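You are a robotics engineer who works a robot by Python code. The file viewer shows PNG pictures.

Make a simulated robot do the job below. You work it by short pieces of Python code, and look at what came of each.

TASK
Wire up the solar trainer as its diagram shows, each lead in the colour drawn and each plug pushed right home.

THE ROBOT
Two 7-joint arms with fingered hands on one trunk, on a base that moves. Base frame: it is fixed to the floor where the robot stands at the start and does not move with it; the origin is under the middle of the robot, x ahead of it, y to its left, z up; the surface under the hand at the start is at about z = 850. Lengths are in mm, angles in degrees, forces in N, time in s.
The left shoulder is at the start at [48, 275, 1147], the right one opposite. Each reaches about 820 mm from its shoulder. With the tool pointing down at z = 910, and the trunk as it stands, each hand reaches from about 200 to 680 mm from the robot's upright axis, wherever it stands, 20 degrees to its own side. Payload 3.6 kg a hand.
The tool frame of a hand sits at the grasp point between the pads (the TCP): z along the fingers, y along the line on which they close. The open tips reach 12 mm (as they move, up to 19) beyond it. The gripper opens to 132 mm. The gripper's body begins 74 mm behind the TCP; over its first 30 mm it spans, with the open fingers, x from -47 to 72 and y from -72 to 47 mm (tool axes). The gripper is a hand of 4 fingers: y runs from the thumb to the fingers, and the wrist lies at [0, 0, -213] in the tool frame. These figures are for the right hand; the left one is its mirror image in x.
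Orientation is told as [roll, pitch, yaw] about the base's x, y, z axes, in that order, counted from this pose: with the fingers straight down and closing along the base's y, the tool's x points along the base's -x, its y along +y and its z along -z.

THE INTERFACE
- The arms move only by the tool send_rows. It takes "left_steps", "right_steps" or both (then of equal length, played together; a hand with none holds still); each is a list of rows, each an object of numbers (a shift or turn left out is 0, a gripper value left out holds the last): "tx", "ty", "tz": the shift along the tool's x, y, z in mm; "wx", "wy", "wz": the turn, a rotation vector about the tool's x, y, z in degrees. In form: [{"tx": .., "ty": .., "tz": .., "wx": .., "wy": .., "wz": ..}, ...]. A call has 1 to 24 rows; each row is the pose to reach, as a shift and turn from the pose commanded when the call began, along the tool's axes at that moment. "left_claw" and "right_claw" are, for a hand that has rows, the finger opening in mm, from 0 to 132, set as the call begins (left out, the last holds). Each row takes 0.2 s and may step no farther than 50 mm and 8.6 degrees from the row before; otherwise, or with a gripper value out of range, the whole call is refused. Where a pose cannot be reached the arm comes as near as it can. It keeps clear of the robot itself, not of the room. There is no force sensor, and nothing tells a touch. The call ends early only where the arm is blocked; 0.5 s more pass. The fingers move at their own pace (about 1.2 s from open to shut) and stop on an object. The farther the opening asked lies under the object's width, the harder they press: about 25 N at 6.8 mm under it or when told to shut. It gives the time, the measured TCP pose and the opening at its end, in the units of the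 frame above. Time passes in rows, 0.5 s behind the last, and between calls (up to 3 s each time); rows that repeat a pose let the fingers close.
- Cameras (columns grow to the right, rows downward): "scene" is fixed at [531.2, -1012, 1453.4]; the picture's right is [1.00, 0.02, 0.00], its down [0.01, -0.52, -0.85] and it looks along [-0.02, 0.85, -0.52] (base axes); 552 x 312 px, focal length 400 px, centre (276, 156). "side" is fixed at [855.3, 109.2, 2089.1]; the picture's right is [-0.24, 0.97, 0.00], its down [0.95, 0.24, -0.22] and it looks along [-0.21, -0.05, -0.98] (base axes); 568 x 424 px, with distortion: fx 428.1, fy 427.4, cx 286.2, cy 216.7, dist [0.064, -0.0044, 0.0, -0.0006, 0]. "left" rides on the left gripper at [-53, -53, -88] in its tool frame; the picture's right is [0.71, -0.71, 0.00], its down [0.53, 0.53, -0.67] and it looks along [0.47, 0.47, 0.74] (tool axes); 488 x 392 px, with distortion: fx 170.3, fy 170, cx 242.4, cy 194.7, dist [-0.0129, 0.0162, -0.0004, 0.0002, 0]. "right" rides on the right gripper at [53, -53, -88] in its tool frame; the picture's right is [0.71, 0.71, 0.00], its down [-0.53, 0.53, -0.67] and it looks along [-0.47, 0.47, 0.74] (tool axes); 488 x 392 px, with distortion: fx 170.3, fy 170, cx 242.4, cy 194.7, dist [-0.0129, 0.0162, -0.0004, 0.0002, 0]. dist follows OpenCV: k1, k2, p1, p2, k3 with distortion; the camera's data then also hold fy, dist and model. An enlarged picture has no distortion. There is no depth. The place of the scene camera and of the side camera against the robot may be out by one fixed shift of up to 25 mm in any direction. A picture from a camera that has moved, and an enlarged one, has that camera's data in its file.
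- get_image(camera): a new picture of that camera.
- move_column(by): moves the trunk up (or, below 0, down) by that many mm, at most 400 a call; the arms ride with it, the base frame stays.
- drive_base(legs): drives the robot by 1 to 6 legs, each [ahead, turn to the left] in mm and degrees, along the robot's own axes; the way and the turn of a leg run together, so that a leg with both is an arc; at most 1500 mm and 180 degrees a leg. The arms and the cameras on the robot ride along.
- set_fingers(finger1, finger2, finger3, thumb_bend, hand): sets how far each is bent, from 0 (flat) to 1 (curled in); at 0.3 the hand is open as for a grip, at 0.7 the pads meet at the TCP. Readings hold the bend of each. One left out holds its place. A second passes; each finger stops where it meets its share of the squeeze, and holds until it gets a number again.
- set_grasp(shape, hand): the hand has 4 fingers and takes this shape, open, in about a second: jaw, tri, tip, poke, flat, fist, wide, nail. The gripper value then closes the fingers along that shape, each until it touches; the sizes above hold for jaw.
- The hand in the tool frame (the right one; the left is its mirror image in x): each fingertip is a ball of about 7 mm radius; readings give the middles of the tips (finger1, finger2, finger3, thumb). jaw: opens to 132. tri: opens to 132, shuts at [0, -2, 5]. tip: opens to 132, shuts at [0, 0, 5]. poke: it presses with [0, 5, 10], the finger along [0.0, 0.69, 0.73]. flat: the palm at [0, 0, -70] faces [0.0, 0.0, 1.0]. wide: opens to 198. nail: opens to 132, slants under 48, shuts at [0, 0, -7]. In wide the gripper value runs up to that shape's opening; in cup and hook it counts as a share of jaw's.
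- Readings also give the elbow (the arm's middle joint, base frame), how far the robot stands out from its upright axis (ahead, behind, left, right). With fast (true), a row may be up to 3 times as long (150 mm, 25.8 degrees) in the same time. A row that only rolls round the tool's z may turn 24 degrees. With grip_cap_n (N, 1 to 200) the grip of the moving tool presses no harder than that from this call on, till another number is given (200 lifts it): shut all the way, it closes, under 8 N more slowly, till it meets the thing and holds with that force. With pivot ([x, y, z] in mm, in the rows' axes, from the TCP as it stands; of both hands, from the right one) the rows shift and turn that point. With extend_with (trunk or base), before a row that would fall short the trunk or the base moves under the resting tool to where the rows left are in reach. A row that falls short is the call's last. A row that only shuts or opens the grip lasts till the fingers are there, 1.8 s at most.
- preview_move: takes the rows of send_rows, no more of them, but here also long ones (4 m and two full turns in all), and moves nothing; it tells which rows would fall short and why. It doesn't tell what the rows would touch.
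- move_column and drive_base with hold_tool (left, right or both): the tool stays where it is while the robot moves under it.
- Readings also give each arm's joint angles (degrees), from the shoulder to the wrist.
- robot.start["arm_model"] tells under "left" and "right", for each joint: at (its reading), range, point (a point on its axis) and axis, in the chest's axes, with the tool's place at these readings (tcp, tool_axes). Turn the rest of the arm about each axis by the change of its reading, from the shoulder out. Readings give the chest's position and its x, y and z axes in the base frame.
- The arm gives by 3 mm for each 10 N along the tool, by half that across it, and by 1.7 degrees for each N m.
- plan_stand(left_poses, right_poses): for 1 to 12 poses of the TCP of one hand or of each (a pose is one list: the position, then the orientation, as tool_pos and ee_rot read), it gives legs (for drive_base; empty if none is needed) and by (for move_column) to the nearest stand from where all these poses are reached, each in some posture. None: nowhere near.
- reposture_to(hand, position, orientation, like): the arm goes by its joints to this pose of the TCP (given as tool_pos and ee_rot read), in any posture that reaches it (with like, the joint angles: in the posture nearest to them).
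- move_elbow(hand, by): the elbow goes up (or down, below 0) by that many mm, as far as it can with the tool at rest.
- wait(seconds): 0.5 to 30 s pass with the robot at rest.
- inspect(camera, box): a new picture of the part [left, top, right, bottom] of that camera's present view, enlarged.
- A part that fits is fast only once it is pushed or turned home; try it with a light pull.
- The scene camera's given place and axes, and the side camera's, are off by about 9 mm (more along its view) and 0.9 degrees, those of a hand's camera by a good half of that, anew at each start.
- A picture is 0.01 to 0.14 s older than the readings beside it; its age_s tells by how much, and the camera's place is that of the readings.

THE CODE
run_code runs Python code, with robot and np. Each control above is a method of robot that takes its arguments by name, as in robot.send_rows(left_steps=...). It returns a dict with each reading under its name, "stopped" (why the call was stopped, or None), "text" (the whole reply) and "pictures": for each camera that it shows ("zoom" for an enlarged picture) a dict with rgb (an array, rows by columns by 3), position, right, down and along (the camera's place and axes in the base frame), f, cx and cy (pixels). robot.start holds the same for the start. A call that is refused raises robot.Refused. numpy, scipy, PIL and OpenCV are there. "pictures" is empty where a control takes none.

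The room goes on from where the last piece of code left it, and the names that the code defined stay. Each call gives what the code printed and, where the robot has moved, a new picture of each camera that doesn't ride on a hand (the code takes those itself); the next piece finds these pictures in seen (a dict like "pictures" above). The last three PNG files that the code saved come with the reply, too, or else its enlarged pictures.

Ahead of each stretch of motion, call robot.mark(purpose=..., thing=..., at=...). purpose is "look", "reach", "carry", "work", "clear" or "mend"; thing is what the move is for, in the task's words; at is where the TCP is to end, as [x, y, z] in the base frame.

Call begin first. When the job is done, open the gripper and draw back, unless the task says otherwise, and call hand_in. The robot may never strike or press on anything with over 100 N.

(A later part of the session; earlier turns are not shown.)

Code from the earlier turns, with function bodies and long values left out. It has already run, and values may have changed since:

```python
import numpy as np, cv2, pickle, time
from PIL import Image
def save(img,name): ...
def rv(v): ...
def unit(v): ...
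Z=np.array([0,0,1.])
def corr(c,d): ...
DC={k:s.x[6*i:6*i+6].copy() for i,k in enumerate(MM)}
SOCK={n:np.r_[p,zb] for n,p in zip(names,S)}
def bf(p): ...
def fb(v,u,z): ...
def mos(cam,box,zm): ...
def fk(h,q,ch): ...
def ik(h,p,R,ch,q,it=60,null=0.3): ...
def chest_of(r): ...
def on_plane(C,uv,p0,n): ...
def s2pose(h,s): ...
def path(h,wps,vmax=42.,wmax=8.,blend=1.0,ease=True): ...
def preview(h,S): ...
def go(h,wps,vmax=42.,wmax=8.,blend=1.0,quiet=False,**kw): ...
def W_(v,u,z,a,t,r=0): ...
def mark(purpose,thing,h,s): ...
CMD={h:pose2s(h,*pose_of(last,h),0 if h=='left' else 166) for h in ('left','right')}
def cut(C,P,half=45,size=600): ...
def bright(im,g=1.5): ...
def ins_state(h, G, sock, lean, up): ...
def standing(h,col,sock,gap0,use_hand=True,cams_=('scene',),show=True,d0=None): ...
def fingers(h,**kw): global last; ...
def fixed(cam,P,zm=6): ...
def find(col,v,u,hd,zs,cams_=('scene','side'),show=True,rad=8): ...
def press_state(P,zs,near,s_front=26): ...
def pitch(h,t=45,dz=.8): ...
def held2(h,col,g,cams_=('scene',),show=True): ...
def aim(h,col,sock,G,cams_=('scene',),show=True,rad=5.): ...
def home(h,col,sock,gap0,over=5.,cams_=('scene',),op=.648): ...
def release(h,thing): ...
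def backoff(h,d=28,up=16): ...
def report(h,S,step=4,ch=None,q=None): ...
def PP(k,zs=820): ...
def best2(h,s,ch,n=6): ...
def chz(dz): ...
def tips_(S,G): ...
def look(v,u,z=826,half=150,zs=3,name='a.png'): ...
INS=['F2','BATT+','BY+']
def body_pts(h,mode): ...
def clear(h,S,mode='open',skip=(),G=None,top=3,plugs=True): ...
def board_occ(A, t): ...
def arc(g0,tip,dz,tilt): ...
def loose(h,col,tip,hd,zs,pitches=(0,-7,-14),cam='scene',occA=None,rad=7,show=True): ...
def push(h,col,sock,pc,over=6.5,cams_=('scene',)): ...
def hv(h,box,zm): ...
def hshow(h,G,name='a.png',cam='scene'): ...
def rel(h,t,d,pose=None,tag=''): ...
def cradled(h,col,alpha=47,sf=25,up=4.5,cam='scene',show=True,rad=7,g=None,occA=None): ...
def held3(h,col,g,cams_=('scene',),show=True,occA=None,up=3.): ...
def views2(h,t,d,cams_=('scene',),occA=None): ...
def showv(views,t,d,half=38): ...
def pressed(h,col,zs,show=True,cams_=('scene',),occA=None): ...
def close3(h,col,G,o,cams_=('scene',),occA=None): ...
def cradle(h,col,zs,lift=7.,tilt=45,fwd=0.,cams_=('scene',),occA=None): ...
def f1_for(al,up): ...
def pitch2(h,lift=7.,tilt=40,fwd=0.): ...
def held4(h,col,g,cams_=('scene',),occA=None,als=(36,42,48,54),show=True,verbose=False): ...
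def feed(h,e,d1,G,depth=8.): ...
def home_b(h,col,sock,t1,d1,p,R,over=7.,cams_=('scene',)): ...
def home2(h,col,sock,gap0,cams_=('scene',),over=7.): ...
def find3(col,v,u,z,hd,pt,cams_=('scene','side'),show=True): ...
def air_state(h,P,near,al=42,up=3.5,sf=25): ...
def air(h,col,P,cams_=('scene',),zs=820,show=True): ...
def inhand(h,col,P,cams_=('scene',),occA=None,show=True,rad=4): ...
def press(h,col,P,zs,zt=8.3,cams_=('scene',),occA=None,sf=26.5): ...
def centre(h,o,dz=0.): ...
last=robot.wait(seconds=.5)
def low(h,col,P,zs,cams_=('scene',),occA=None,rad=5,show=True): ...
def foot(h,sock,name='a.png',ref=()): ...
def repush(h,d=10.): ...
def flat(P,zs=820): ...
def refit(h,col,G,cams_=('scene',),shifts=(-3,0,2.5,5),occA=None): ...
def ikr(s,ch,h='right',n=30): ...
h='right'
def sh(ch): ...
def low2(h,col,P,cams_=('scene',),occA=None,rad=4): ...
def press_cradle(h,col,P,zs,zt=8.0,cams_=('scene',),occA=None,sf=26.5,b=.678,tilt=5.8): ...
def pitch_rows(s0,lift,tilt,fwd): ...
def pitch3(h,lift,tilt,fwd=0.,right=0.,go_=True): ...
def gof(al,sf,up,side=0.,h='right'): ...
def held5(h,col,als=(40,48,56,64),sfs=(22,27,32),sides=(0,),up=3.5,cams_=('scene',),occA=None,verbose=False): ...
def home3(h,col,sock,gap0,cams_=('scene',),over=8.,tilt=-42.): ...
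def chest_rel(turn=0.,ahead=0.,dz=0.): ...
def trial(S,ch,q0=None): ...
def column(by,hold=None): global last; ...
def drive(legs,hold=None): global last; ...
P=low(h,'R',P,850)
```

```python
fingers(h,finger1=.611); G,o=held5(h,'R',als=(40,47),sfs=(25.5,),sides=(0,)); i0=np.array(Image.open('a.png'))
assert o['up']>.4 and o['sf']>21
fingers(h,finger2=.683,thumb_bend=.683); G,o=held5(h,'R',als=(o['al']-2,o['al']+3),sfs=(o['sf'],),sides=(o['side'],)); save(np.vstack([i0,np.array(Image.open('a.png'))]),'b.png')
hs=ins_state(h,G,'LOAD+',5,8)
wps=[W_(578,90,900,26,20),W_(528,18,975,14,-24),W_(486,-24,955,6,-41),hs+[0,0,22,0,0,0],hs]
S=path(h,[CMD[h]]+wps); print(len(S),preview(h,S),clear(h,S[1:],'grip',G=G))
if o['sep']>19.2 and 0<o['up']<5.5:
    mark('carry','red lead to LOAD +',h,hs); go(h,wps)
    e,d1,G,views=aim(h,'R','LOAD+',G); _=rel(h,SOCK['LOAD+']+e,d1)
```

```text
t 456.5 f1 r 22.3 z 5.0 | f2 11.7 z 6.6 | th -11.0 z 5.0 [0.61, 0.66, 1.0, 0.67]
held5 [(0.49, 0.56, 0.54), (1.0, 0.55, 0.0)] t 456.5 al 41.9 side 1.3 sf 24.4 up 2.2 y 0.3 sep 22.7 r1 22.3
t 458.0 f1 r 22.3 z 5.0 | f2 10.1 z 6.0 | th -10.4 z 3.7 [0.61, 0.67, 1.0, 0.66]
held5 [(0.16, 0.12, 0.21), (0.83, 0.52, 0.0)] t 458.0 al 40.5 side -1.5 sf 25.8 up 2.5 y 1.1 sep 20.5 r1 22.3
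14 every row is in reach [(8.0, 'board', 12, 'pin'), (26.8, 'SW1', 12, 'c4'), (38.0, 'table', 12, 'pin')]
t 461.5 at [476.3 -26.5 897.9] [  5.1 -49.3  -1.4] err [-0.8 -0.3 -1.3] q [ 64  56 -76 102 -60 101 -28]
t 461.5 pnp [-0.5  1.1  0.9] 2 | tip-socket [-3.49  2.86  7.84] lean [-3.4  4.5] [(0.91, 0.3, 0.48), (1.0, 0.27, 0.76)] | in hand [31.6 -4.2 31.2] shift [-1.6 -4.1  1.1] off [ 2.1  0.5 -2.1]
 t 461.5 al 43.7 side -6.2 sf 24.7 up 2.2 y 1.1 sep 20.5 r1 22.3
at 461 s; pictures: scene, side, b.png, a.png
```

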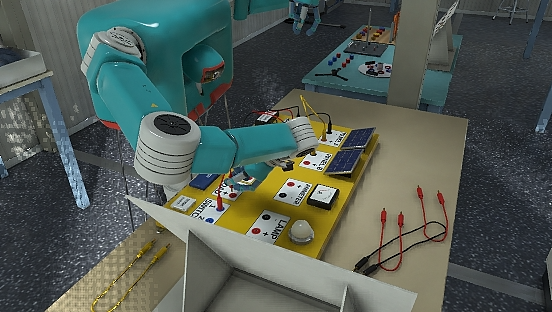

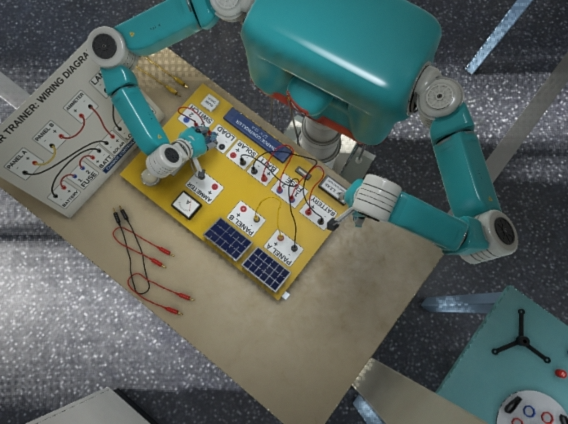

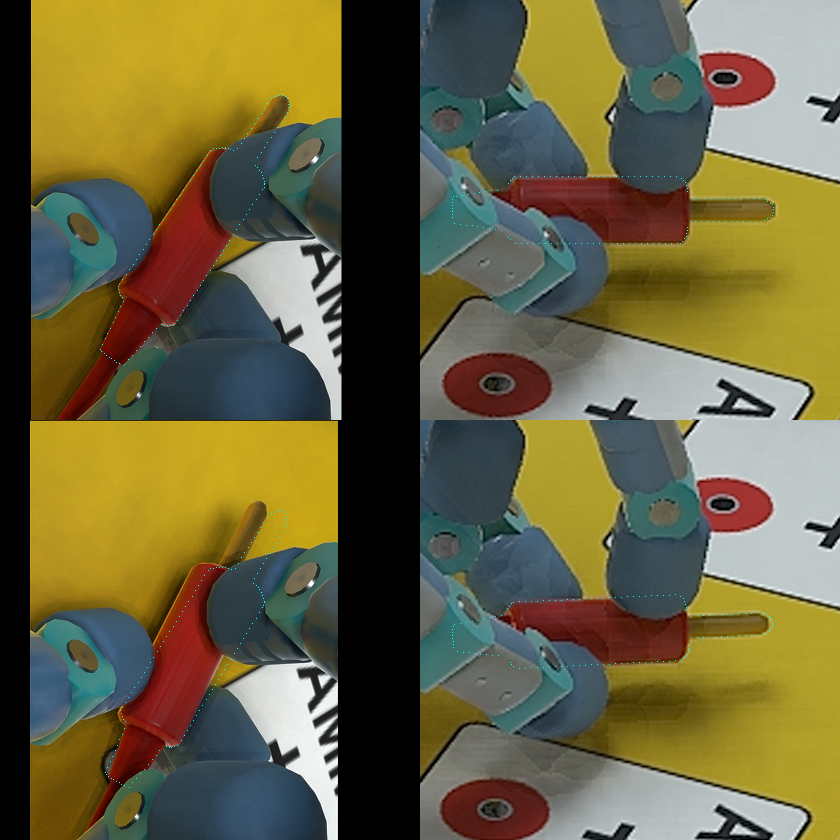

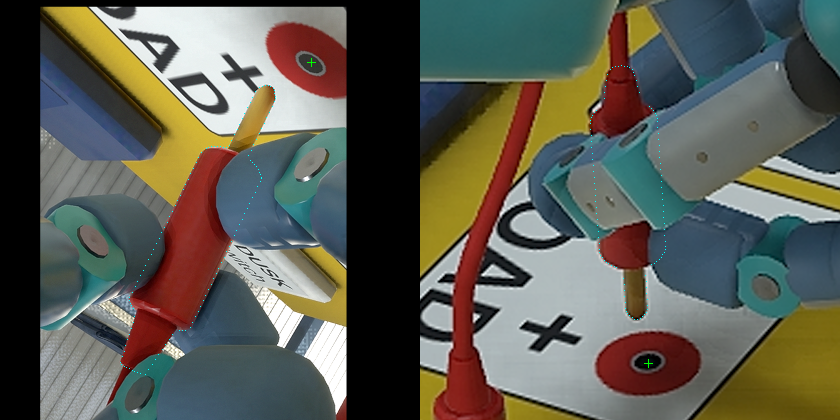

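```python
mark('work','red plug into LOAD +',h,CMD[h]-[0,0,15,0,0,0])
feed(h,e,d1,G,depth=7.5); t1,d1,gap,_=standing(h,'R','LOAD+',10.5)
assert gap<11.8
gap=home3(h,'R','LOAD+',gap); foot(h,'LOAD+','b.png')
```

```text
t 463.0 at [478.1 -26.7 883.7] [  4.9 -46.4  -6. ] err [-0.1 -0.9 -0.1] q [ 64  55 -77 103 -64 100 -24]
t 463.0 LOAD+ gap 11.23 lean [4.23 0.56] [(0.37, 0.54, 0.43), (0.1, 0.01, 0.11)] pinch rel. socket [-1.77 -0.31 34.99]
t 464.2 f1 r 28.8 z 5.6 | f2 17.0 z 6.2 | th -15.8 z 4.5 [0.56, 0.64, 1.0, 0.64]
t 464.2 LOAD+ gap 11.22 lean [ 2.15 -1.1 ] [(0.53, 0.84, 0.39), (0.14, 0.09, 0.06)] pinch rel. socket [-1.77 -0.63 33.79]
t 465.0 LOAD+ gap 10.79 lean [-2.4  -0.65] [(0.33, 0.72, 0.68), (0.29, 0.52, 0.37)] pinch rel. socket [ 0.23 -0.94 50.26]
tips off the shoulder place [ 2.72 -0.43  0.71]
t 466.4 f1 r 28.8 z 5.6 | f2 8.4 z 5.9 | th -9.5 z 5.0 [0.56, 0.68, 1.0, 0.69]
t 469.2 at [480.7 -26.3 888.6] [  5.  -46.2  -0. ] err [-0.  -1.4 -0.4] q [ 63  57 -75 103 -63  99 -29]
t 469.2 LOAD+ gap 0.21 lean [-0.8   0.56] [(0.02, 0.59, 0.38), (0.08, 0.59, 0.0)] pinch rel. socket [ 0.89  0.52 39.23]
at 469 s; pictures: scene, side, a.png, b.png
```

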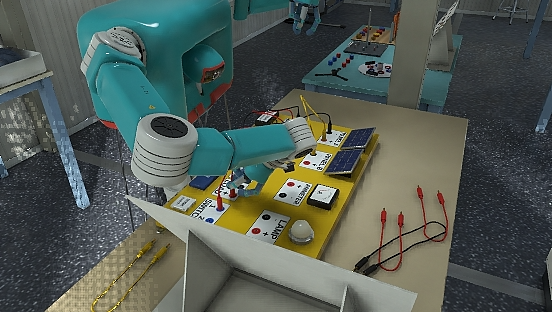

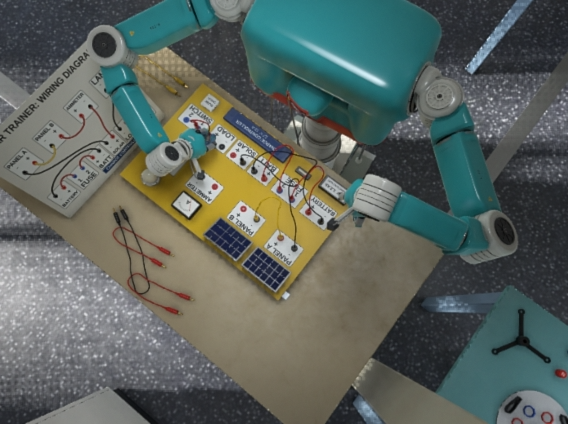

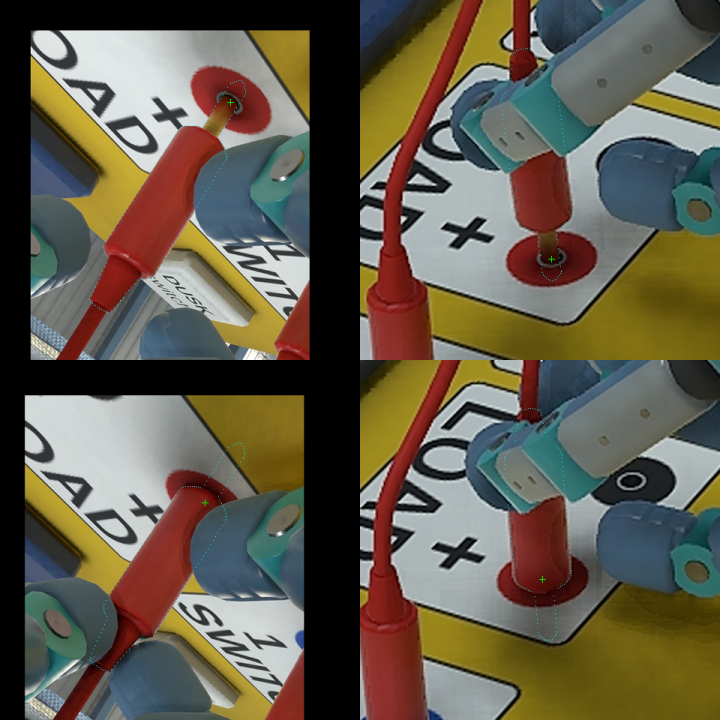

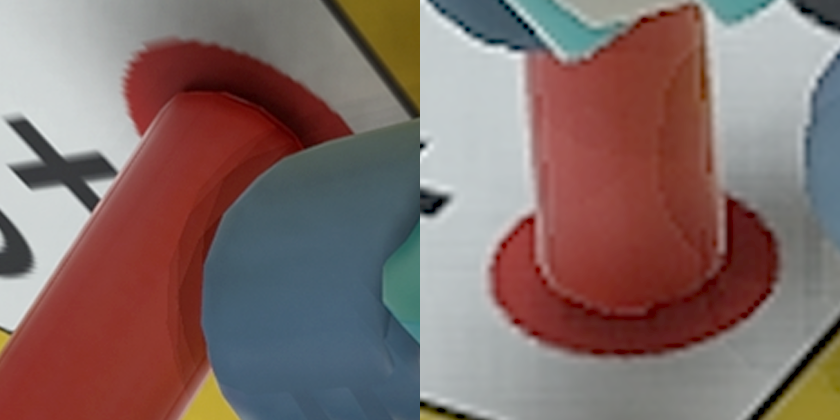

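```python
repush(h,10.); t1,d1,gap,_=standing(h,'R','LOAD+',0.3,show=False); foot(h,'LOAD+','b.png')
```

```text
t 470.9 at [479.5 -26.  889.9] [  5.  -46.2  -0. ] err [-1.3 -1.   0.9] q [ 62  57 -74 103 -63  99 -29]
t 470.9 LOAD+ gap -0.10 lean [3.   2.49] [(0.01, 0.58, 0.37), (0.09, 0.42, 0.0)] pinch rel. socket [ 0.25  0.36 39.79]
at 471 s; pictures: scene, side, b.png
```

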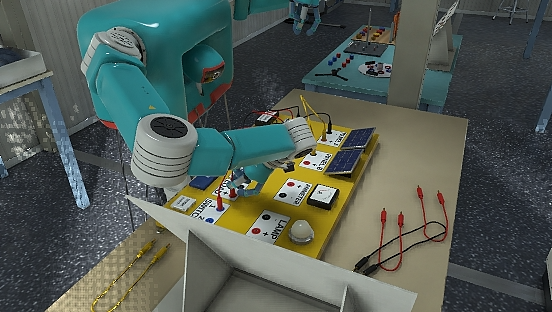

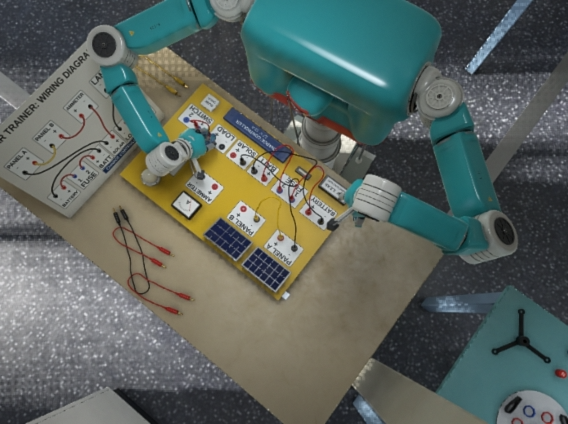

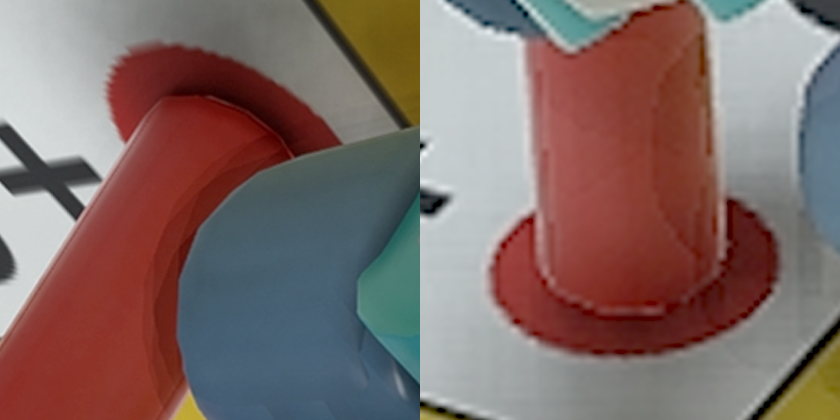

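```python
look(440,-260,z=826,half=140,zs=4,name='c.png')
Ya=find('Y',426,-207,91,820); ia=np.array(Image.open('b.png')); Yb=find('Y',388,-208,91,820); save(np.vstack([ia,np.array(Image.open('b.png'))]),'b.png')
Gq=gof(45,25,3)
for nm_,Pq in (('a',Ya),('b',Yb)):
  gq=press_state(flat(Pq),820,90)
  for dz in (0,60,120,180):
    ch=chest_rel(0,0,dz); e_,m_,o_=trial([gq+[0,0,15,0,0,0],gq]+pitch_rows(gq,5,40,0),ch); print(nm_,dz,'E%.0f m%.0f'%(e_,m_),o_[1][0].round(),o_[-1][0].round(),bf(o_[1][3][3]).round(),bf(o_[-1][3][3]).round())
for sk,ln in (('SW2',-10),('SW2',20),('SW2',50),('LAMP+',0),('LAMP+',30),('LAMP+',60),('LAMP+',90)):
  for dz in (0,120):
    hq=ins_state(h,Gq,sk,ln,8); e_,m_,o_=trial([hq,hq-[0,0,12,0,0,0]],chest_rel(0,0,dz)); print(sk,ln,dz,'E%.0f m%.0f'%(e_,m_),o_[-1][0].round(),bf(o_[-1][3][3]).round(),clear(h,[hq-[0,0,12,0,0,0]],'open',skip=('board','table'),top=2))
```

```text
found tip [ 426.09 -207.5   826.42] heading 91.4 pitch 0.1 mid z 826.4 [(1.0, 0.99, 0.75), (0.45, 1.0, 0.93)]
found tip [ 388.25 -208.59  826.47] heading 91.4 pitch 0.1 mid z 826.4 [(1.0, 0.89, 0.8), (0.48, 1.0, 1.0)]
a 0 E73 m0 [  21.  114.  -69.  135. -103.   37. -136.] [ 102.  126. -147.  126.  -71.   42. -172.] [ 291. -389. 1271.] [ 218. -397. 1239.]
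a 60 E102 m0 [  23.  103.  -76.  129. -115.   36. -129.] [ -34.   43.   23.  106.  -94.   92. -172.] [ 311. -399. 1277.] [ 115. -329. 1042.]
a 120 E173 m0 [  22.   93.  -81.  120. -123.   34. -125.] [ -41.   53.   14.  100.  -95.   73. -172.] [ 327. -399. 1284.] [ 110. -359. 1152.]
a 180 E181 m0 [  20.   84.  -83.  109. -127.   31. -124.] [ -27.   77.  -24.  100.  -83.   41. -172.] [ 337. -390. 1293.] [ 212. -404. 1273.]
b 0 E75 m0 [ -11.  121.  -45.  139. -112.   26. -126.] [ 104.  136. -147.  129.  -76.   49. -172.] [ 302. -372. 1302.] [ 169. -390. 1223.]
b 60 E95 m0 [  10.  106.  -70.  133. -124.   33. -122.] [ -42.   46.   22.  111.  -93.   86. -172.] [ 297. -400. 1288.] [  88. -338. 1073.]
b 120 E171 m0 [   8.   95.  -71.  124. -131.   33. -120.] [ -50.   60.   12.  106.  -93.   62. -172.] [ 302. -405. 1287.] [ 101. -377. 1203.]
b 180 E222 m0 [   5.   84.  -70.  113. -134.   33. -123.] [ -49.   72.   -1.  101.  -91.   44. -172.] [ 300. -400. 1289.] [ 140. -399. 1297.]
SW2 -10 0 E0 m28 [ 69.  78. -93. 106. -55.  86. -41.] [ 452. -331. 1190.] [(7.7, 'SW1', 0, 'c10'), (55.0, 'lamp', 0, 'cam')]
SW2 -10 120 E0 m34 [ 55.  66. -91.  91. -64.  80. -47.] [ 466. -308. 1226.] [(7.7, 'SW1', 0, 'c10'), (55.0, 'lamp', 0, 'cam')]
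SW2 20 0 E0 m24 [  82.   68. -106.  109.  -64.   90.  -54.] [ 498. -282. 1205.] [(2.0, 'SW1', 0, 'c10'), (45.9, 'LOAD+', 0, 'c9')]
SW2 20 120 E0 m29 [  65.   57. -102.   94.  -74.   85.  -57.] [ 506. -260. 1234.] [(2.0, 'SW1', 0, 'c10'), (45.9, 'LOAD+', 0, 'c9')]
SW2 50 0 E0 m22 [  89.   59. -113.  117.  -75.   92.  -63.] [ 525. -236. 1219.] [(12.7, 'SW1', 0, 'c10'), (14.2, 'LOAD+', 0, 'cam')]
SW2 50 120 E0 m26 [  71.   50. -109.  102.  -87.   88.  -65.] [ 530. -220. 1239.] [(12.7, 'SW1', 0, 'c10'), (14.2, 'LOAD+', 0, 'cam')]
LAMP+ 0 0 E0 m19 [  82.   58. -107.   75.  -49.   95.  -60.] [ 526. -239. 1190.] [(-7.1, 'lamp', 0, 'c0'), (58.7, 'amm', 0, 'cam')]
LAMP+ 0 120 E0 m23 [  67.   46. -102.   57.  -56.   92.  -67.] [ 530. -206. 1217.] [(-7.1, 'lamp', 0, 'c0'), (58.7, 'amm', 0, 'cam')]
LAMP+ 30 0 E0 m17 [  89.   51. -113.   81.  -61.   97.  -75.] [ 544. -198. 1206.] [(0.3, 'lamp', 0, 'c0'), (31.2, 'amm', 0, 'cam')]
LAMP+ 30 120 E0 m22 [  72.   40. -108.   64.  -69.   93.  -79.] [ 544. -172. 1227.] [(0.3, 'lamp', 0, 'c0'), (31.2, 'amm', 0, 'cam')]
LAMP+ 60 0 E0 m19 [  93.   48. -116.   94.  -76.   95.  -85.] [ 549. -178. 1222.] [(21.9, 'lamp', 0, 'c3'), (56.7, 'amm', 0, 'c0')]
LAMP+ 60 120 E0 m23 [  76.   39. -111.   78.  -86.   91.  -87.] [ 550. -160. 1240.] [(21.9, 'lamp', 0, 'c3'), (56.7, 'amm', 0, 'c0')]
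LAMP+ 90 0 E0 m21 [  95.   48. -117.  110.  -94.   93.  -93.] [ 548. -176. 1234.] [(26.4, 'lamp', 0, 'c3'), (40.2, 'LOAD+', 0, 'cam')]
LAMP+ 90 120 E0 m24 [  78.   40. -115.   96. -106.   90.  -92.] [ 551. -161. 1249.] [(26.4, 'lamp', 0, 'c3'), (40.2, 'LOAD+', 0, 'cam')]
at 471 s; pictures: c.png, b.png
```

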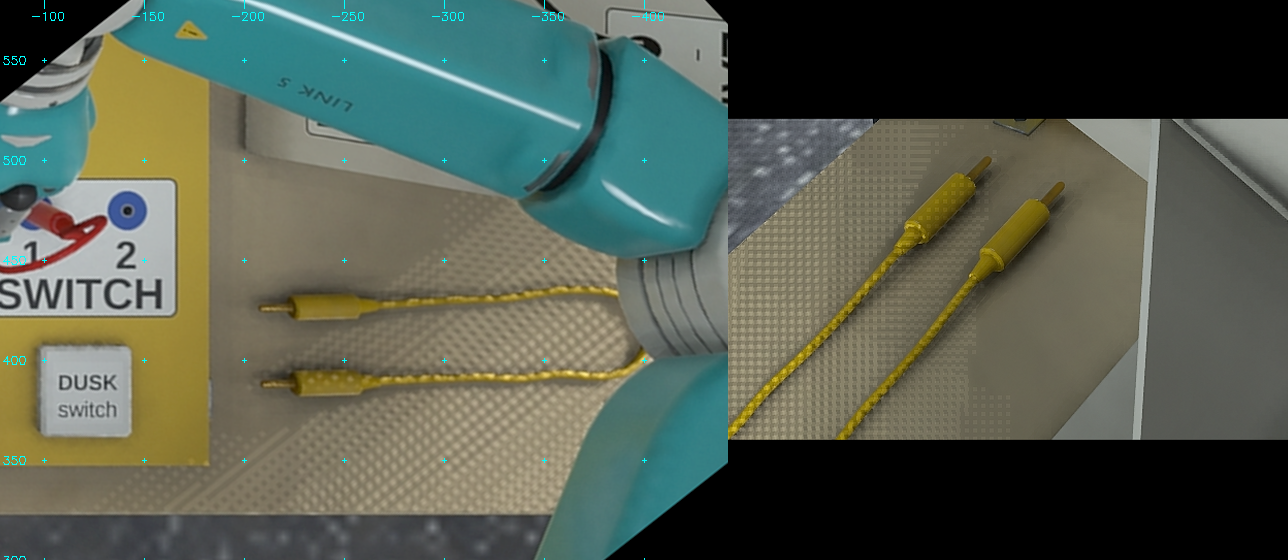

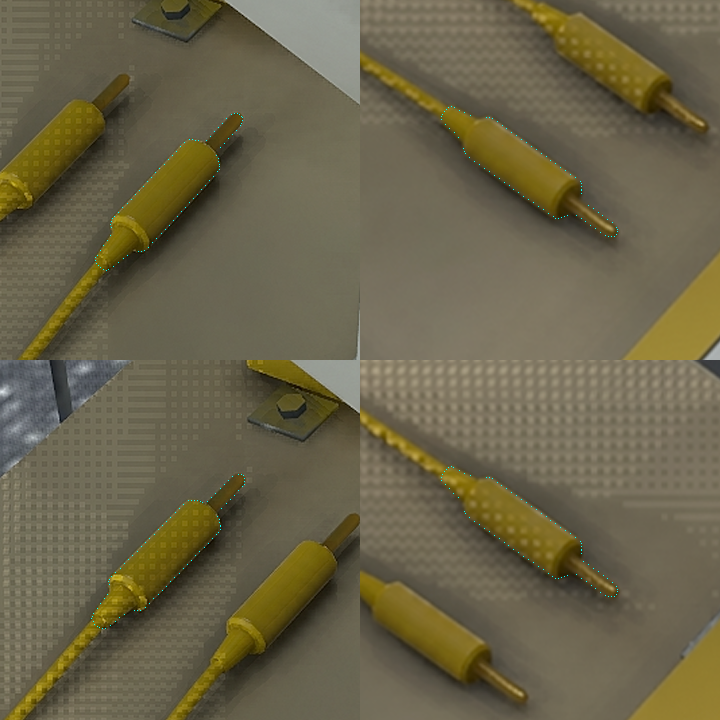

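```python
def chest_turn(turn,dz,ahead=0.):
    # the base turns about a point 53 mm behind its origin
    c,Rc=chest_of(last); b=np.r_[last['robot x, y, heading'][:2],0]; hd0=np.radians(last['robot x, y, heading'][2]); f_=np.array([np.cos(hd0),np.sin(hd0),0]); Rz=rv([0,0,turn])
    piv=b+PIV[0]*f_+PIV[1]*np.cross(Z,f_); return piv+Rz@(c-piv)+Z*dz+Rz@f_*ahead,Rz@Rc
# pivot from the last turn
b0=np.array([203.7,53.1]); b1=np.array(last['robot x, y, heading'][:2]); a0,a1=np.radians(32.2),np.radians(last['robot x, y, heading'][2])
M_=np.array([[np.cos(a0)-np.cos(a1),-np.sin(a0)+np.sin(a1)],[np.sin(a0)-np.sin(a1),np.cos(a0)-np.cos(a1)]]); PIV=np.linalg.solve(M_,b1-b0); print(PIV)
QA=np.array([30,90,-80,110,-90,50,-60.])
for turn in (35,48,60):
 for nm_,Pq in (('a',Ya),('b',Yb)):
  gq=press_state(flat(Pq),820,90)
  for dz in (0,100,200):
    ch=chest_turn(turn,dz); e_,m_,o_=trial([gq+[0,0,15,0,0,0],gq]+pitch_rows(gq,5,40,0),ch,QA); print(turn,nm_,dz,'E%.0f m%.0f'%(e_,m_),o_[1][0].round(),o_[-1][0].round(),bf(o_[1][3][3]).round(),bf(o_[-1][3][3]).round())
```

```text
[ 41.08 -29.11]
35 a 0 E19 m0 [  45.  140. -147.  138. -164.    5.  -92.] [ -20.  107. -106.  112. -128.  -64. -125.] [ 452. -284. 1343.] [ 563. -281. 1234.]
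35 a 100 E51 m0 [ -66.   91.  -27.  124. -164.   19.  -78.] [ -32.   91.  -83.   98. -129.  -54. -120.] [ 504. -327. 1305.] [ 531. -314. 1262.]
35 a 200 E0 m0 [ -63.   58.  -17.  108. -145.   23. -124.] [ -24.   74.  -86.   77. -131.  -53. -113.] [ 366. -360. 1314.] [ 502. -312. 1271.]
35 b 0 E49 m0 [  43.  147. -147.  141. -117.    8. -143.] [ -27.  103. -105.  113. -126.  -65. -133.] [ 416. -278. 1362.] [ 554. -292. 1220.]
35 b 100 E61 m0 [ -66.   87.  -29.  125. -164.   21.  -82.] [ -35.   88.  -86.   99. -126.  -55. -126.] [ 488. -336. 1297.] [ 518. -321. 1252.]
35 b 200 E4 m0 [ -66.   56.  -19.  109. -156.   21. -116.] [ -29.   71.  -84.   78. -130.  -53. -118.] [ 346. -361. 1318.] [ 483. -320. 1267.]
48 a 0 E0 m4 [ -32.  104. -108.  135.  -78.  -53. -168.] [ -38.   90. -106.  104. -119.  -79. -135.] [ 642. -204. 1230.] [ 611. -245. 1175.]
48 a 100 E87 m0 [ -66.   84.  -37.  118. -164.   13.  -74.] [ -38.   78.  -94.   90. -117.  -70. -129.] [ 574. -274. 1289.] [ 578. -265. 1217.]
48 a 200 E33 m0 [ -66.   58.  -28.  101. -164.   10.  -95.] [ -37.   62.  -86.   68. -122.  -64. -118.] [ 461. -317. 1321.] [ 529. -270. 1245.]
48 b 0 E0 m0 [ -10.   92. -140.  134.  -76.  -68. -172.] [ -40.   86. -107.  104. -118.  -79. -141.] [ 646. -209. 1166.] [ 596. -258. 1159.]
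48 b 100 E96 m0 [ -66.   80.  -39.  119. -164.   15.  -77.] [ -40.   74.  -96.   90. -116.  -71. -134.] [ 559. -284. 1280.] [ 562. -273. 1204.]
48 b 200 E45 m0 [ -66.   55.  -31.  100. -164.   10.  -97.] [ -38.   59.  -87.   68. -121.  -65. -122.] [ 447. -319. 1315.] [ 511. -274. 1238.]
60 a 0 E165 m0 [  23.  131. -147.  137. -164.   -3.  -72.] [ -47.   73. -109.   94. -113.  -91. -138.] [ 650. -100. 1344.] [ 623. -213. 1125.]
60 a 100 E115 m0 [ -66.   75.  -45.  110. -164.    6.  -71.] [ -44.   62. -102.   79. -109.  -83. -130.] [ 621. -220. 1268.] [ 591. -220. 1172.]
60 a 200 E65 m0 [ -66.   51.  -36.   90. -164.   -1.  -89.] [ -42.   47.  -93.   55. -111.  -77. -117.] [ 519. -264. 1306.] [ 533. -219. 1211.]
60 b 0 E190 m0 [  20.  129. -147.  139. -164.   -1.  -72.] [ -49.   68. -109.   93. -113.  -91. -143.] [ 660.  -96. 1336.] [ 602. -226. 1113.]
60 b 100 E123 m0 [ -66.   72.  -47.  110. -164.    7.  -74.] [ -46.   58. -102.   79. -109.  -84. -134.] [ 605. -231. 1259.] [ 570. -229. 1163.]
60 b 200 E75 m0 [ -66.   48.  -38.   88. -164.   -2.  -92.] [ -43.   43.  -95.   54. -110.  -78. -121.] [ 502. -267. 1298.] [ 512. -222. 1204.]
at 471 s; pictures: none, as the robot has not moved
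```

```python
C1=corr(robot.start['pictures']['scene'],DC['scene']); C2=corr(robot.start['pictures']['side'],DC['side'])
def tri2(Cs,uvs):
    A_=np.zeros((3,3)); b_=np.zeros(3); rs=[]
    for C_,uv in zip(Cs,uvs):
        r=unit(on_plane(C_,np.array(uv,float),Z*800,Z)-C_['position']); M=np.eye(3)-np.outer(r,r); A_+=M; b_+=M@C_['position']; rs.append(M)
    x=np.linalg.solve(A_,b_); return x,[round(np.linalg.norm(M@(x-C_['position'])),1) for M,C_ in zip(rs,Cs)]
x_,r_=tri2([C1,C2],[(125.5,195.5),(91,37)]); print('near top',bf(x_),r_)
print('near bottom',bf(on_plane(C2,np.array([165.,117]),Z*825,Z)),'far bottom',bf(on_plane(C2,np.array([70.,218]),Z*825,Z)))
a_=cv2.resize(robot.start['pictures']['scene']['rgb'][170:312,40:330],None,fx=3,fy=3,interpolation=cv2.INTER_CUBIC)
b_=cv2.resize(robot.start['pictures']['side']['rgb'][10:152,40:230],None,fx=3,fy=3,interpolation=cv2.INTER_CUBIC)
save(bright(np.hstack([a_,b_]),1.3),'a.png')
QF=np.array([21,114,-69,135,77,-37,44.])
for nm_,Pq in (('a',Ya),('b',Yb)):
  gq=press_state(flat(Pq),820,90)
  for dz in (0,60,120):
    ch=chest_rel(0,0,dz); e_,m_,o_=trial([gq+[0,0,15,0,0,0],gq]+pitch_rows(gq,5,40,0),ch,QF); print(nm_,dz,'E%.0f m%.0f'%(e_,m_),o_[1][0].round(),o_[-1][0].round(),bf(o_[1][3][3]).round(),bf(o_[-1][3][3]).round())
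for hd in (50,130,170,210,240):
  gq=W_(400,-250,828.7,hd,5)
  for dz in (0,60,120):
    ch=chest_rel(0,0,dz); e_,m_,o_=trial([gq+[0,0,15,0,0,0],gq]+pitch_rows(gq,5,40,0),ch,QF-[0,0,0,0,0,0,hd-91]); print(hd,dz,'E%.0f m%.0f'%(e_,m_),o_[1][0].round(),o_[-1][0].round(),bf(o_[-1][3][5]).round(),bf(o_[-1][3][3]).round())
```

```text
near top [ 511.21 -359.83 1093.15] [np.float64(1.5), np.float64(1.5)]
near bottom [ 509.28 -203.82  825.  ] far bottom [ 929.4 -211.   825. ]
a 0 E0 m1 [ 14. 114. -61. 135.  77. -36.  45.] [ 28. 111. -88. 111. 163. -42. -47.] [ 292. -388. 1272.] [ 291. -394. 1255.]
a 60 E0 m10 [ 13. 103. -66. 129.  66. -37.  50.] [-10.  98. -47. 103. 154. -41. -41.] [ 305. -401. 1273.] [ 281. -408. 1248.]
a 120 E0 m22 [ 13.  93. -69. 120.  59. -36.  52.] [-13.  84. -40.  93. 138. -45. -34.] [ 314. -402. 1277.] [ 260. -407. 1234.]
b 0 E0 m0 [  8. 118. -63. 140.  68. -30.  51.] [  45.  114. -110.  115.  164.  -40.  -53.] [ 287. -381. 1293.] [ 275. -393. 1266.]
b 60 E0 m2 [  8. 106. -67. 133.  56. -33.  57.] [-13. 102. -52. 107. 162. -37. -52.] [ 296. -400. 1287.] [ 279. -406. 1267.]
b 120 E0 m17 [  8.  95. -70. 124.  49. -33.  60.] [-21.  86. -38.  97. 142. -42. -39.] [ 302. -405. 1287.] [ 244. -411. 1248.]
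50 0 E0 m1 [  9. 118. -64. 141.  60. -30. 100.] [  35.  119. -113.  128.   49.   25.   89.] [ 310. -357. 1001.] [ 258. -388. 1284.]
50 60 E0 m2 [  6. 105. -65. 134.  48. -33. 106.] [-62.  88.  -4. 117.  -0.  13. 133.] [ 310. -357. 1001.] [ 181. -410. 1255.]
50 120 E0 m17 [  3.  94. -65. 125.  43. -35. 106.] [-38.  86. -32. 109.  20.  14. 111.] [ 310. -357. 1001.] [ 206. -412. 1265.]
130 0 E0 m5 [ 11. 115. -61. 138.  76. -37.   8.] [ 14. 104. -61. 108. 133. -63. -46.] [ 490. -357. 1001.] [ 306. -399. 1221.]
130 60 E0 m11 [ 11. 104. -66. 131.  64. -39.  13.] [ 12.  94. -61. 101. 128. -61. -46.] [ 490. -357. 1001.] [ 314. -402. 1227.]
130 120 E0 m19 [ 11.  93. -70. 122.  57. -38.  15.] [ 12.  84. -64.  91. 124. -61. -49.] [ 490. -357. 1001.] [ 322. -395. 1234.]
170 0 E0 m4 [ 11. 113. -58. 138.  74. -44. -29.] [ 22.  93. -56. 112. 107. -85. -52.] [ 538. -274. 1001.] [ 336. -396. 1169.]
170 60 E0 m10 [ 12. 102. -64. 132.  64. -45. -25.] [ 25.  86. -66. 104. 103. -80. -54.] [ 538. -274. 1001.] [ 353. -388. 1193.]
170 120 E0 m19 [ 12.  92. -69. 123.  57. -44. -23.] [ 26.  77. -72.  95. 100. -76. -57.] [ 538. -274. 1001.] [ 367. -374. 1213.]
210 0 E0 m2 [  8. 112. -54. 140.  69. -48. -63.] [ 32.  85. -64. 123.  86. -99. -64.] [ 521. -180. 1001.] [ 369. -382. 1142.]
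210 60 E0 m9 [ 11. 100. -63. 133.  59. -50. -60.] [ 34.  79. -73. 115.  81. -92. -65.] [ 521. -180. 1001.] [ 385. -370. 1171.]
210 120 E0 m17 [ 12.  90. -69. 124.  52. -49. -58.] [ 33.  72. -78. 106.  76. -87. -67.] [ 521. -180. 1001.] [ 394. -354. 1194.]
240 0 E0 m1 [  4. 112. -50. 142.  64. -49. -88.] [  35.   82.  -71.  135.   68. -106.  -75.] [ 470. -129. 1001.] [ 383. -374. 1128.]
240 60 E0 m7 [ 10. 100. -63. 135.  53. -52. -85.] [  35.   75.  -80.  126.   61. -100.  -75.] [ 470. -129. 1001.] [ 395. -361. 1157.]
240 120 E0 m16 [ 12.  90. -69. 126.  46. -51. -84.] [ 33.  68. -83. 116.  56. -95. -76.] [ 470. -129. 1001.] [ 398. -345. 1179.]
at 471 s; pictures: a.png
```

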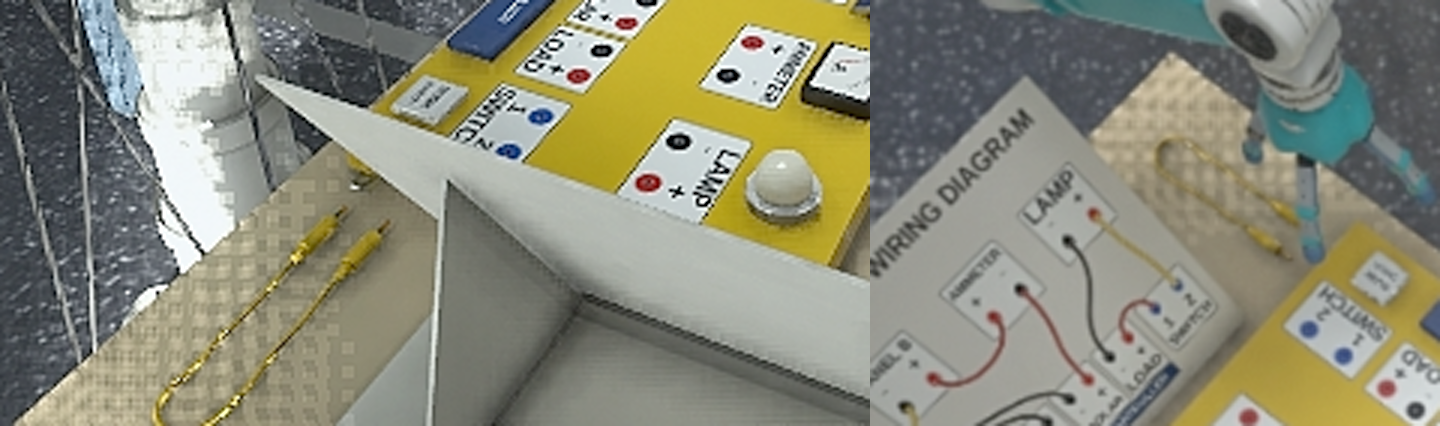

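```python
def clear2(h,S,mode='open',socks=None,ztop=890,top=4):
    pts,rs,nm=body_pts(h,mode); out={}
    for i,s in enumerate(S):
        p,R=s2pose(h,s); w=bf(p+pts@R.T)
        for k in (socks or INS):
            c=bf(SOCK[k]); dz=np.maximum(0,w[:,2]-882); d=np.sqrt(((w[:,:2]-c[:2])**2).sum(1)+dz**2)-rs-6
            dz=np.maximum(0,w[:,2]-915); d2=np.sqrt(((w[:,:2]-c[:2])**2).sum(1)+dz**2)-rs-2
            for tag,dd in ((k,d),(k+' cable',d2)):
                j=dd.argmin()
                if tag not in out or dd[j]<out[tag][0]: out[tag]=(round(float(dd[j]),1),nm[j])
    return sorted([(v[0],k,v[1]) for k,v in out.items()])[:top]
for ln in (-20,-10,0,10,20,30,40,50):
    hq=ins_state(h,Gq,'SW2',ln,8); a1=hq-[0,0,14,0,0,0]; a2=np.r_[SOCK['SW2']+Z*35,ln,-43,0]
    print(ln,clear2(h,[a1],'open',['SW1','LOAD+','LAMP+'],top=3),'|',clear2(h,[a2],'grip',['SW1','LOAD+','LAMP+'],top=2))
for ln in (40,50,60,75,90):
    hq=ins_state(h,Gq,'LAMP+',ln,8); a1=hq-[0,0,14,0,0,0]; print('LAMP+',ln,clear(h,[a1],'open',skip=('board','table'),top=2))
```

```text
-20 [(-16.0, 'LAMP+ cable', 'cam'), (9.4, 'LAMP+', 'cam'), (13.7, 'SW1', 'c11')] | [(-12.2, 'LAMP+ cable', 'cam'), (13.8, 'LAMP+', 'cam')]
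-10 [(-1.7, 'LAMP+ cable', 'cam'), (10.0, 'SW1', 'c10'), (11.0, 'SW1 cable', 'c10')] | [(-1.2, 'LAMP+ cable', 'cam'), (16.4, 'SW1', 'c10')]
0 [(6.9, 'SW1 cable', 'c10'), (7.0, 'SW1', 'c10'), (14.7, 'LAMP+ cable', 'body-100')] | [(13.4, 'SW1', 'c10'), (13.4, 'SW1 cable', 'c10')]
10 [(1.9, 'SW1 cable', 'c10'), (5.9, 'SW1', 'c10'), (13.6, 'LAMP+ cable', 'body-100')] | [(7.8, 'SW1 cable', 'c10'), (11.3, 'SW1', 'c10')]
20 [(-4.1, 'SW1 cable', 'c10'), (6.2, 'SW1', 'c10'), (16.4, 'LAMP+ cable', 'body-100')] | [(1.1, 'SW1 cable', 'c9'), (9.9, 'SW1', 'c10')]
30 [(-7.8, 'SW1 cable', 'c9'), (8.3, 'SW1', 'c10'), (22.6, 'LAMP+ cable', 'body-100')] | [(-6.9, 'SW1 cable', 'c9'), (10.0, 'SW1', 'c10')]
40 [(-4.2, 'SW1 cable', 'c9'), (11.7, 'SW1', 'c10'), (24.0, 'LOAD+ cable', 'cam')] | [(-6.1, 'SW1 cable', 'c9'), (11.4, 'SW1', 'c10')]
50 [(2.5, 'SW1 cable', 'c9'), (6.5, 'LOAD+ cable', 'cam'), (16.2, 'SW1', 'c2')] | [(-1.4, 'SW1 cable', 'c9'), (8.9, 'LOAD+ cable', 'cam')]
LAMP+ 40 [(7.5, 'lamp', 0, 'c0'), (31.0, 'amm', 0, 'cam')]
LAMP+ 50 [(18.8, 'lamp', 0, 'c0'), (40.8, 'amm', 0, 'cam')]
LAMP+ 60 [(20.5, 'lamp', 0, 'c3'), (55.5, 'amm', 0, 'cam')]
LAMP+ 75 [(21.6, 'lamp', 0, 'c3'), (60.5, 'amm', 0, 'c0')]
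LAMP+ 90 [(25.2, 'lamp', 0, 'c3'), (39.4, 'LOAD+', 0, 'cam')]
at 471 s; pictures: none, as the robot has not moved
```

```python
release(h,'red plug in LOAD +')
b1=backoff(h,34,18); go(h,[b1],vmax=30)
PY=flat(Ya); gY=press_state(PY,820,90); hov=gY+[0,0,15,0,0,0]
mark('reach','yellow lead for SWITCH 2 to LAMP +',h,hov)
column(120)
A=mos('scene',[140,110,330,250],4); B=mos('side',[150,70,290,200],4)
hh_=min(A['rgb'].shape[0],B['rgb'].shape[0]); save(bright(np.hstack([A['rgb'][:hh_],B['rgb'][:hh_]]),1.3),'a.png')
for sk in ('LOAD+','SW1'): standing(h,'R',sk,0.3,use_hand=False,show=False)
foot(None,'LOAD+','b.png',ref=('SW1','BATT+','F2'))
```

```text
t 471.7 f1 r 37.5 z 5.2 | f2 17.1 z 5.1 | th -16.5 z 5.2 [0.51, 0.64, 1.0, 0.64]
t 472.8 at [513.9 -23.1 907.3] [  4.8 -43.4  -0.1] err [-0.8 -0.9  0.3] q [ 66  56 -73  99 -63 102 -30]
column None [-561.0, 115.0] [ 167.41  176.15 1284.7 ] 474.8
left [  0.1  -0.6 120.1] [-0.  -0.   0.1] [ 76.  60. -35. 116. -57. 115.  16.]
right [  0.3   0.1 119.5] [ 0.2 -0.  -0.1] [ 59.  53. -64.  97. -67. 108. -28.]
t 474.8 LOAD+ gap -0.09 lean [-0.65  0.68] [(0.21, 0.71, 0.79)] pinch rel. socket [ 34.1    3.92 176.85]
t 474.8 SW1 gap -0.07 lean [-0.45  0.54] [(0.0, 0.99, 0.74)] pinch rel. socket [ 34.12  60.86 176.85]
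at 475 s; pictures: scene, side, a.png, b.png
```

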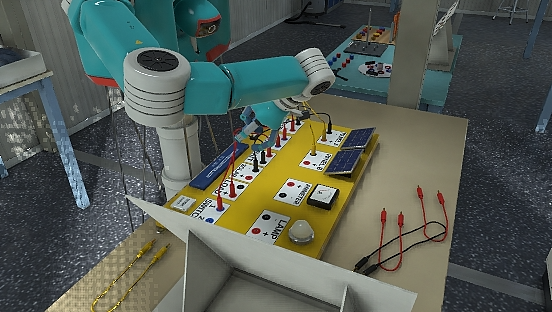

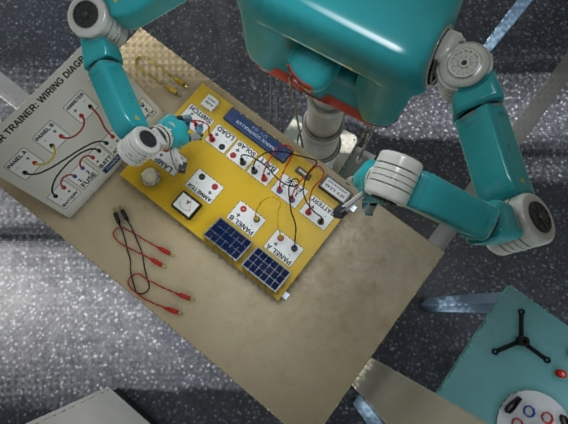

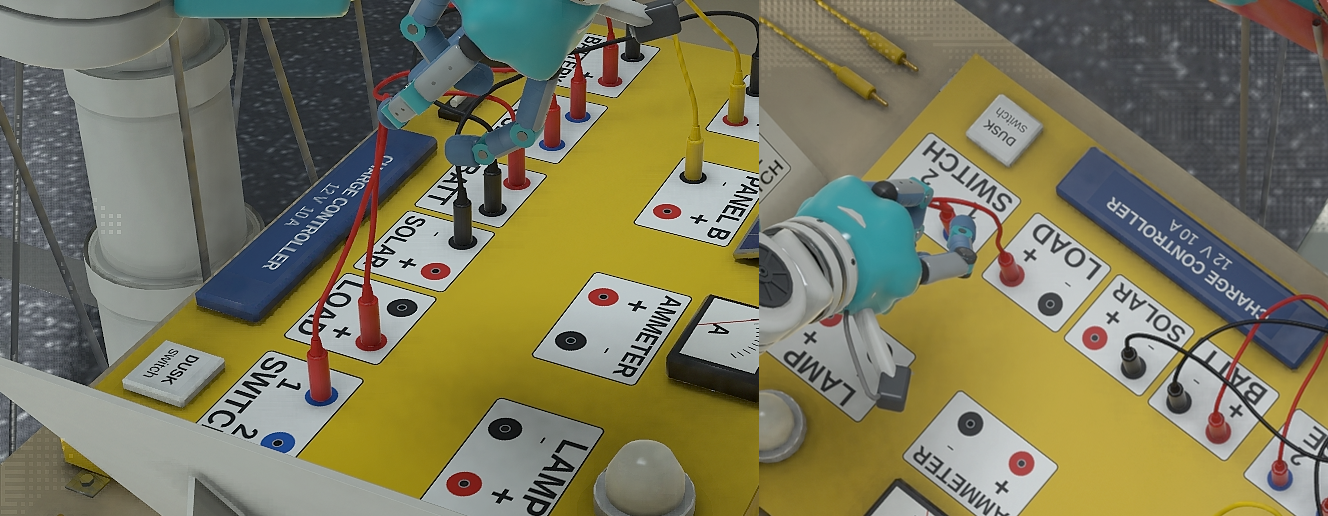

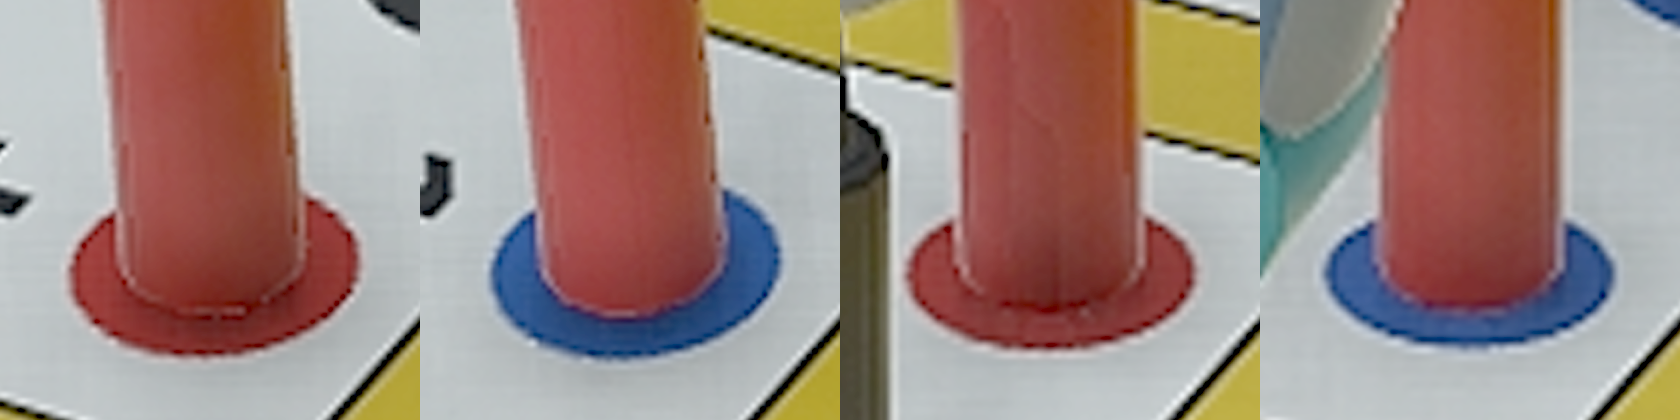

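```python
c=fb(495,-45,1010)
A=fixed('scene',c,6); B=fixed('side',c,6); Hh=hv(h,[120,100,400,392],2)
save(bright(np.hstack([cut(A,c,60,500),cut(B,c,60,500),cv2.resize(Hh['rgb'],(480,500))]),1.4),'a.png')
```

```text
at 475 s; pictures: a.png
```

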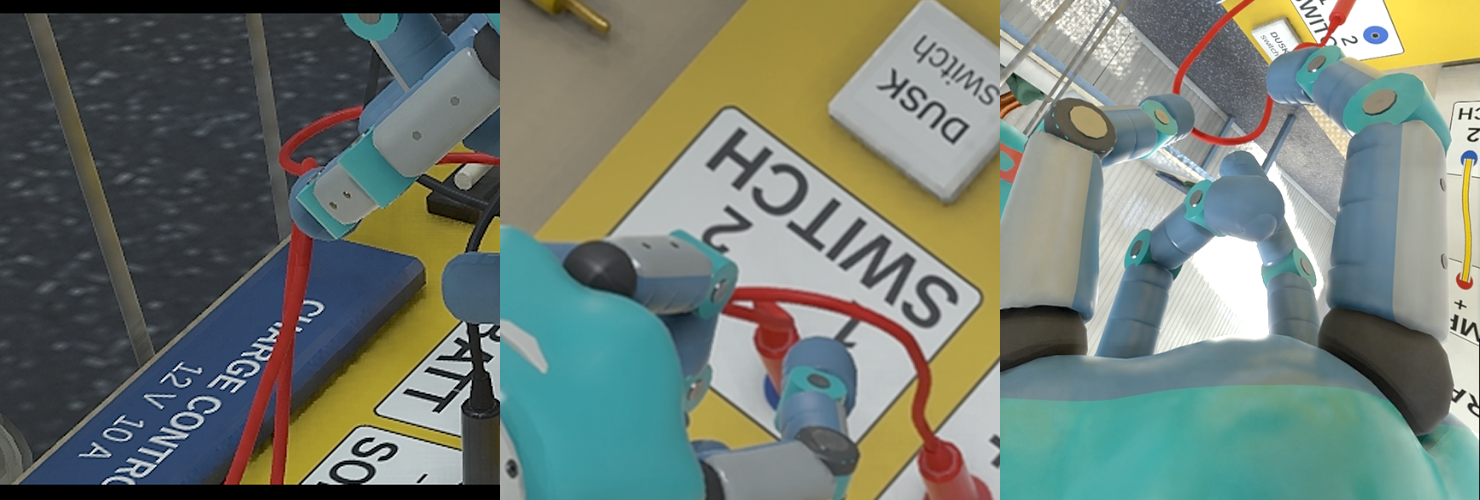

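```python
def seg_d(w,a,b):
    t=np.clip((w-a)@(b-a)/((b-a)@(b-a)),0,1); return np.linalg.norm(w-(a+t[:,None]*(b-a)),axis=1)
def diag_d(w):
    a=np.array([510,-204,825.]); e1=np.array([1.,0,0]); e2=np.array([0,-156,268.]); L=np.linalg.norm(e2); e2/=L
    x=np.clip((w-a)@e1,0,420); y=np.clip((w-a)@e2,0,L); return np.linalg.norm(w-(a+x[:,None]*e1+y[:,None]*e2),axis=1)
def arm_check(p,R,pts_arm,mode='open'):
    pts,rs,nm=body_pts(h,mode); w=bf(p+pts@R.T)
    fa=bf(np.array([pts_arm[3]*(1-t)+pts_arm[5]*t for t in np.linspace(0,1,8)])); w=np.vstack([w,fa]); rs=np.r_[rs,62,55,48,48,48,48,48,52]
    dl=min((seg_d(w,np.array([480,u_,890.]),np.array([493,u2,1018.]))-rs-4).min() for u_,u2 in ((-84,-55),(-27,-28)))
    return dl,(diag_d(w)-rs).min(),(w[:,2]-rs).min()
ch=chest_of(last); qn=np.array(last[h+'_joint angles'])
for s_a in (W_(560,-40,1075,5,-38),W_(570,-90,1090,0,-30)):
  for s_b in (W_(420,-255,990,91,20),W_(420,-250,950,91,10)):
    qa=ik(h,*s2pose(h,s_a),ch,qn,it=40)[0]; qb,eb,mb,_=ik(h,*s2pose(h,s_b),ch,np.array([13,100,-65,128,80,-36,40.]),it=40)
    out=[]
    for t in np.linspace(0,1,11):
        p_,R_,pa,_=fk(h,qa*(1-t)+qb*t,ch); out.append(np.r_[bf(p_),arm_check(p_,R_,pa)])
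    out=np.array(out); print(qa.round(),qb.round(),round(eb,1),'min loop %.0f diag %.0f low %.0f'%tuple(out[:,3:].min(0))); print(out[:,:3].round().astype(int).tolist())
```

```text
[  90.   59. -100.   93.  -50.   93.  -44.] [ 31. 123. -82. 129. 124. -33.  -4.] 0.0 min loop 62 diag 8 low 967
[[563, -40, 1079], [538, 3, 1086], [546, 33, 1109], [582, 37, 1130], [630, 10, 1135], [668, -44, 1117], [678, -114, 1081], [651, -182, 1038], [590, -234, 1002], [507, -260, 985], [420, -257, 995]]
[  90.   59. -100.   93.  -50.   93.  -44.] [ 11. 116. -61. 133.  89. -30.  33.] 0.0 min loop 51 diag 26 low 941
[[563, -40, 1079], [536, 1, 1074], [534, 31, 1086], [556, 40, 1100], [590, 26, 1103], [621, -11, 1090], [635, -65, 1060], [622, -124, 1022], [579, -180, 984], [508, -224, 959], [420, -251, 955]]
[ 88.  71. -94.  99. -57.  92. -42.] [ 31. 123. -82. 129. 124. -33.  -4.] 0.0 min loop 74 diag 8 low 973
[[573, -90, 1095], [545, -43, 1100], [547, -8, 1123], [578, 2, 1146], [622, -19, 1154], [659, -66, 1138], [671, -130, 1102], [647, -193, 1055], [588, -241, 1013], [506, -264, 990], [420, -257, 995]]
[ 88.  71. -94.  99. -57.  92. -42.] [ 11. 116. -61. 133.  89. -30.  33.] 0.0 min loop 65 diag 26 low 943
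[[573, -90, 1095], [544, -45, 1088], [539, -11, 1100], [556, 4, 1115], [586, -4, 1120], [616, -34, 1108], [631, -81, 1079], [620, -135, 1038], [578, -187, 996], [509, -228, 965], [420, -251, 955]]
at 475 s; pictures: none, as the robot has not moved
```

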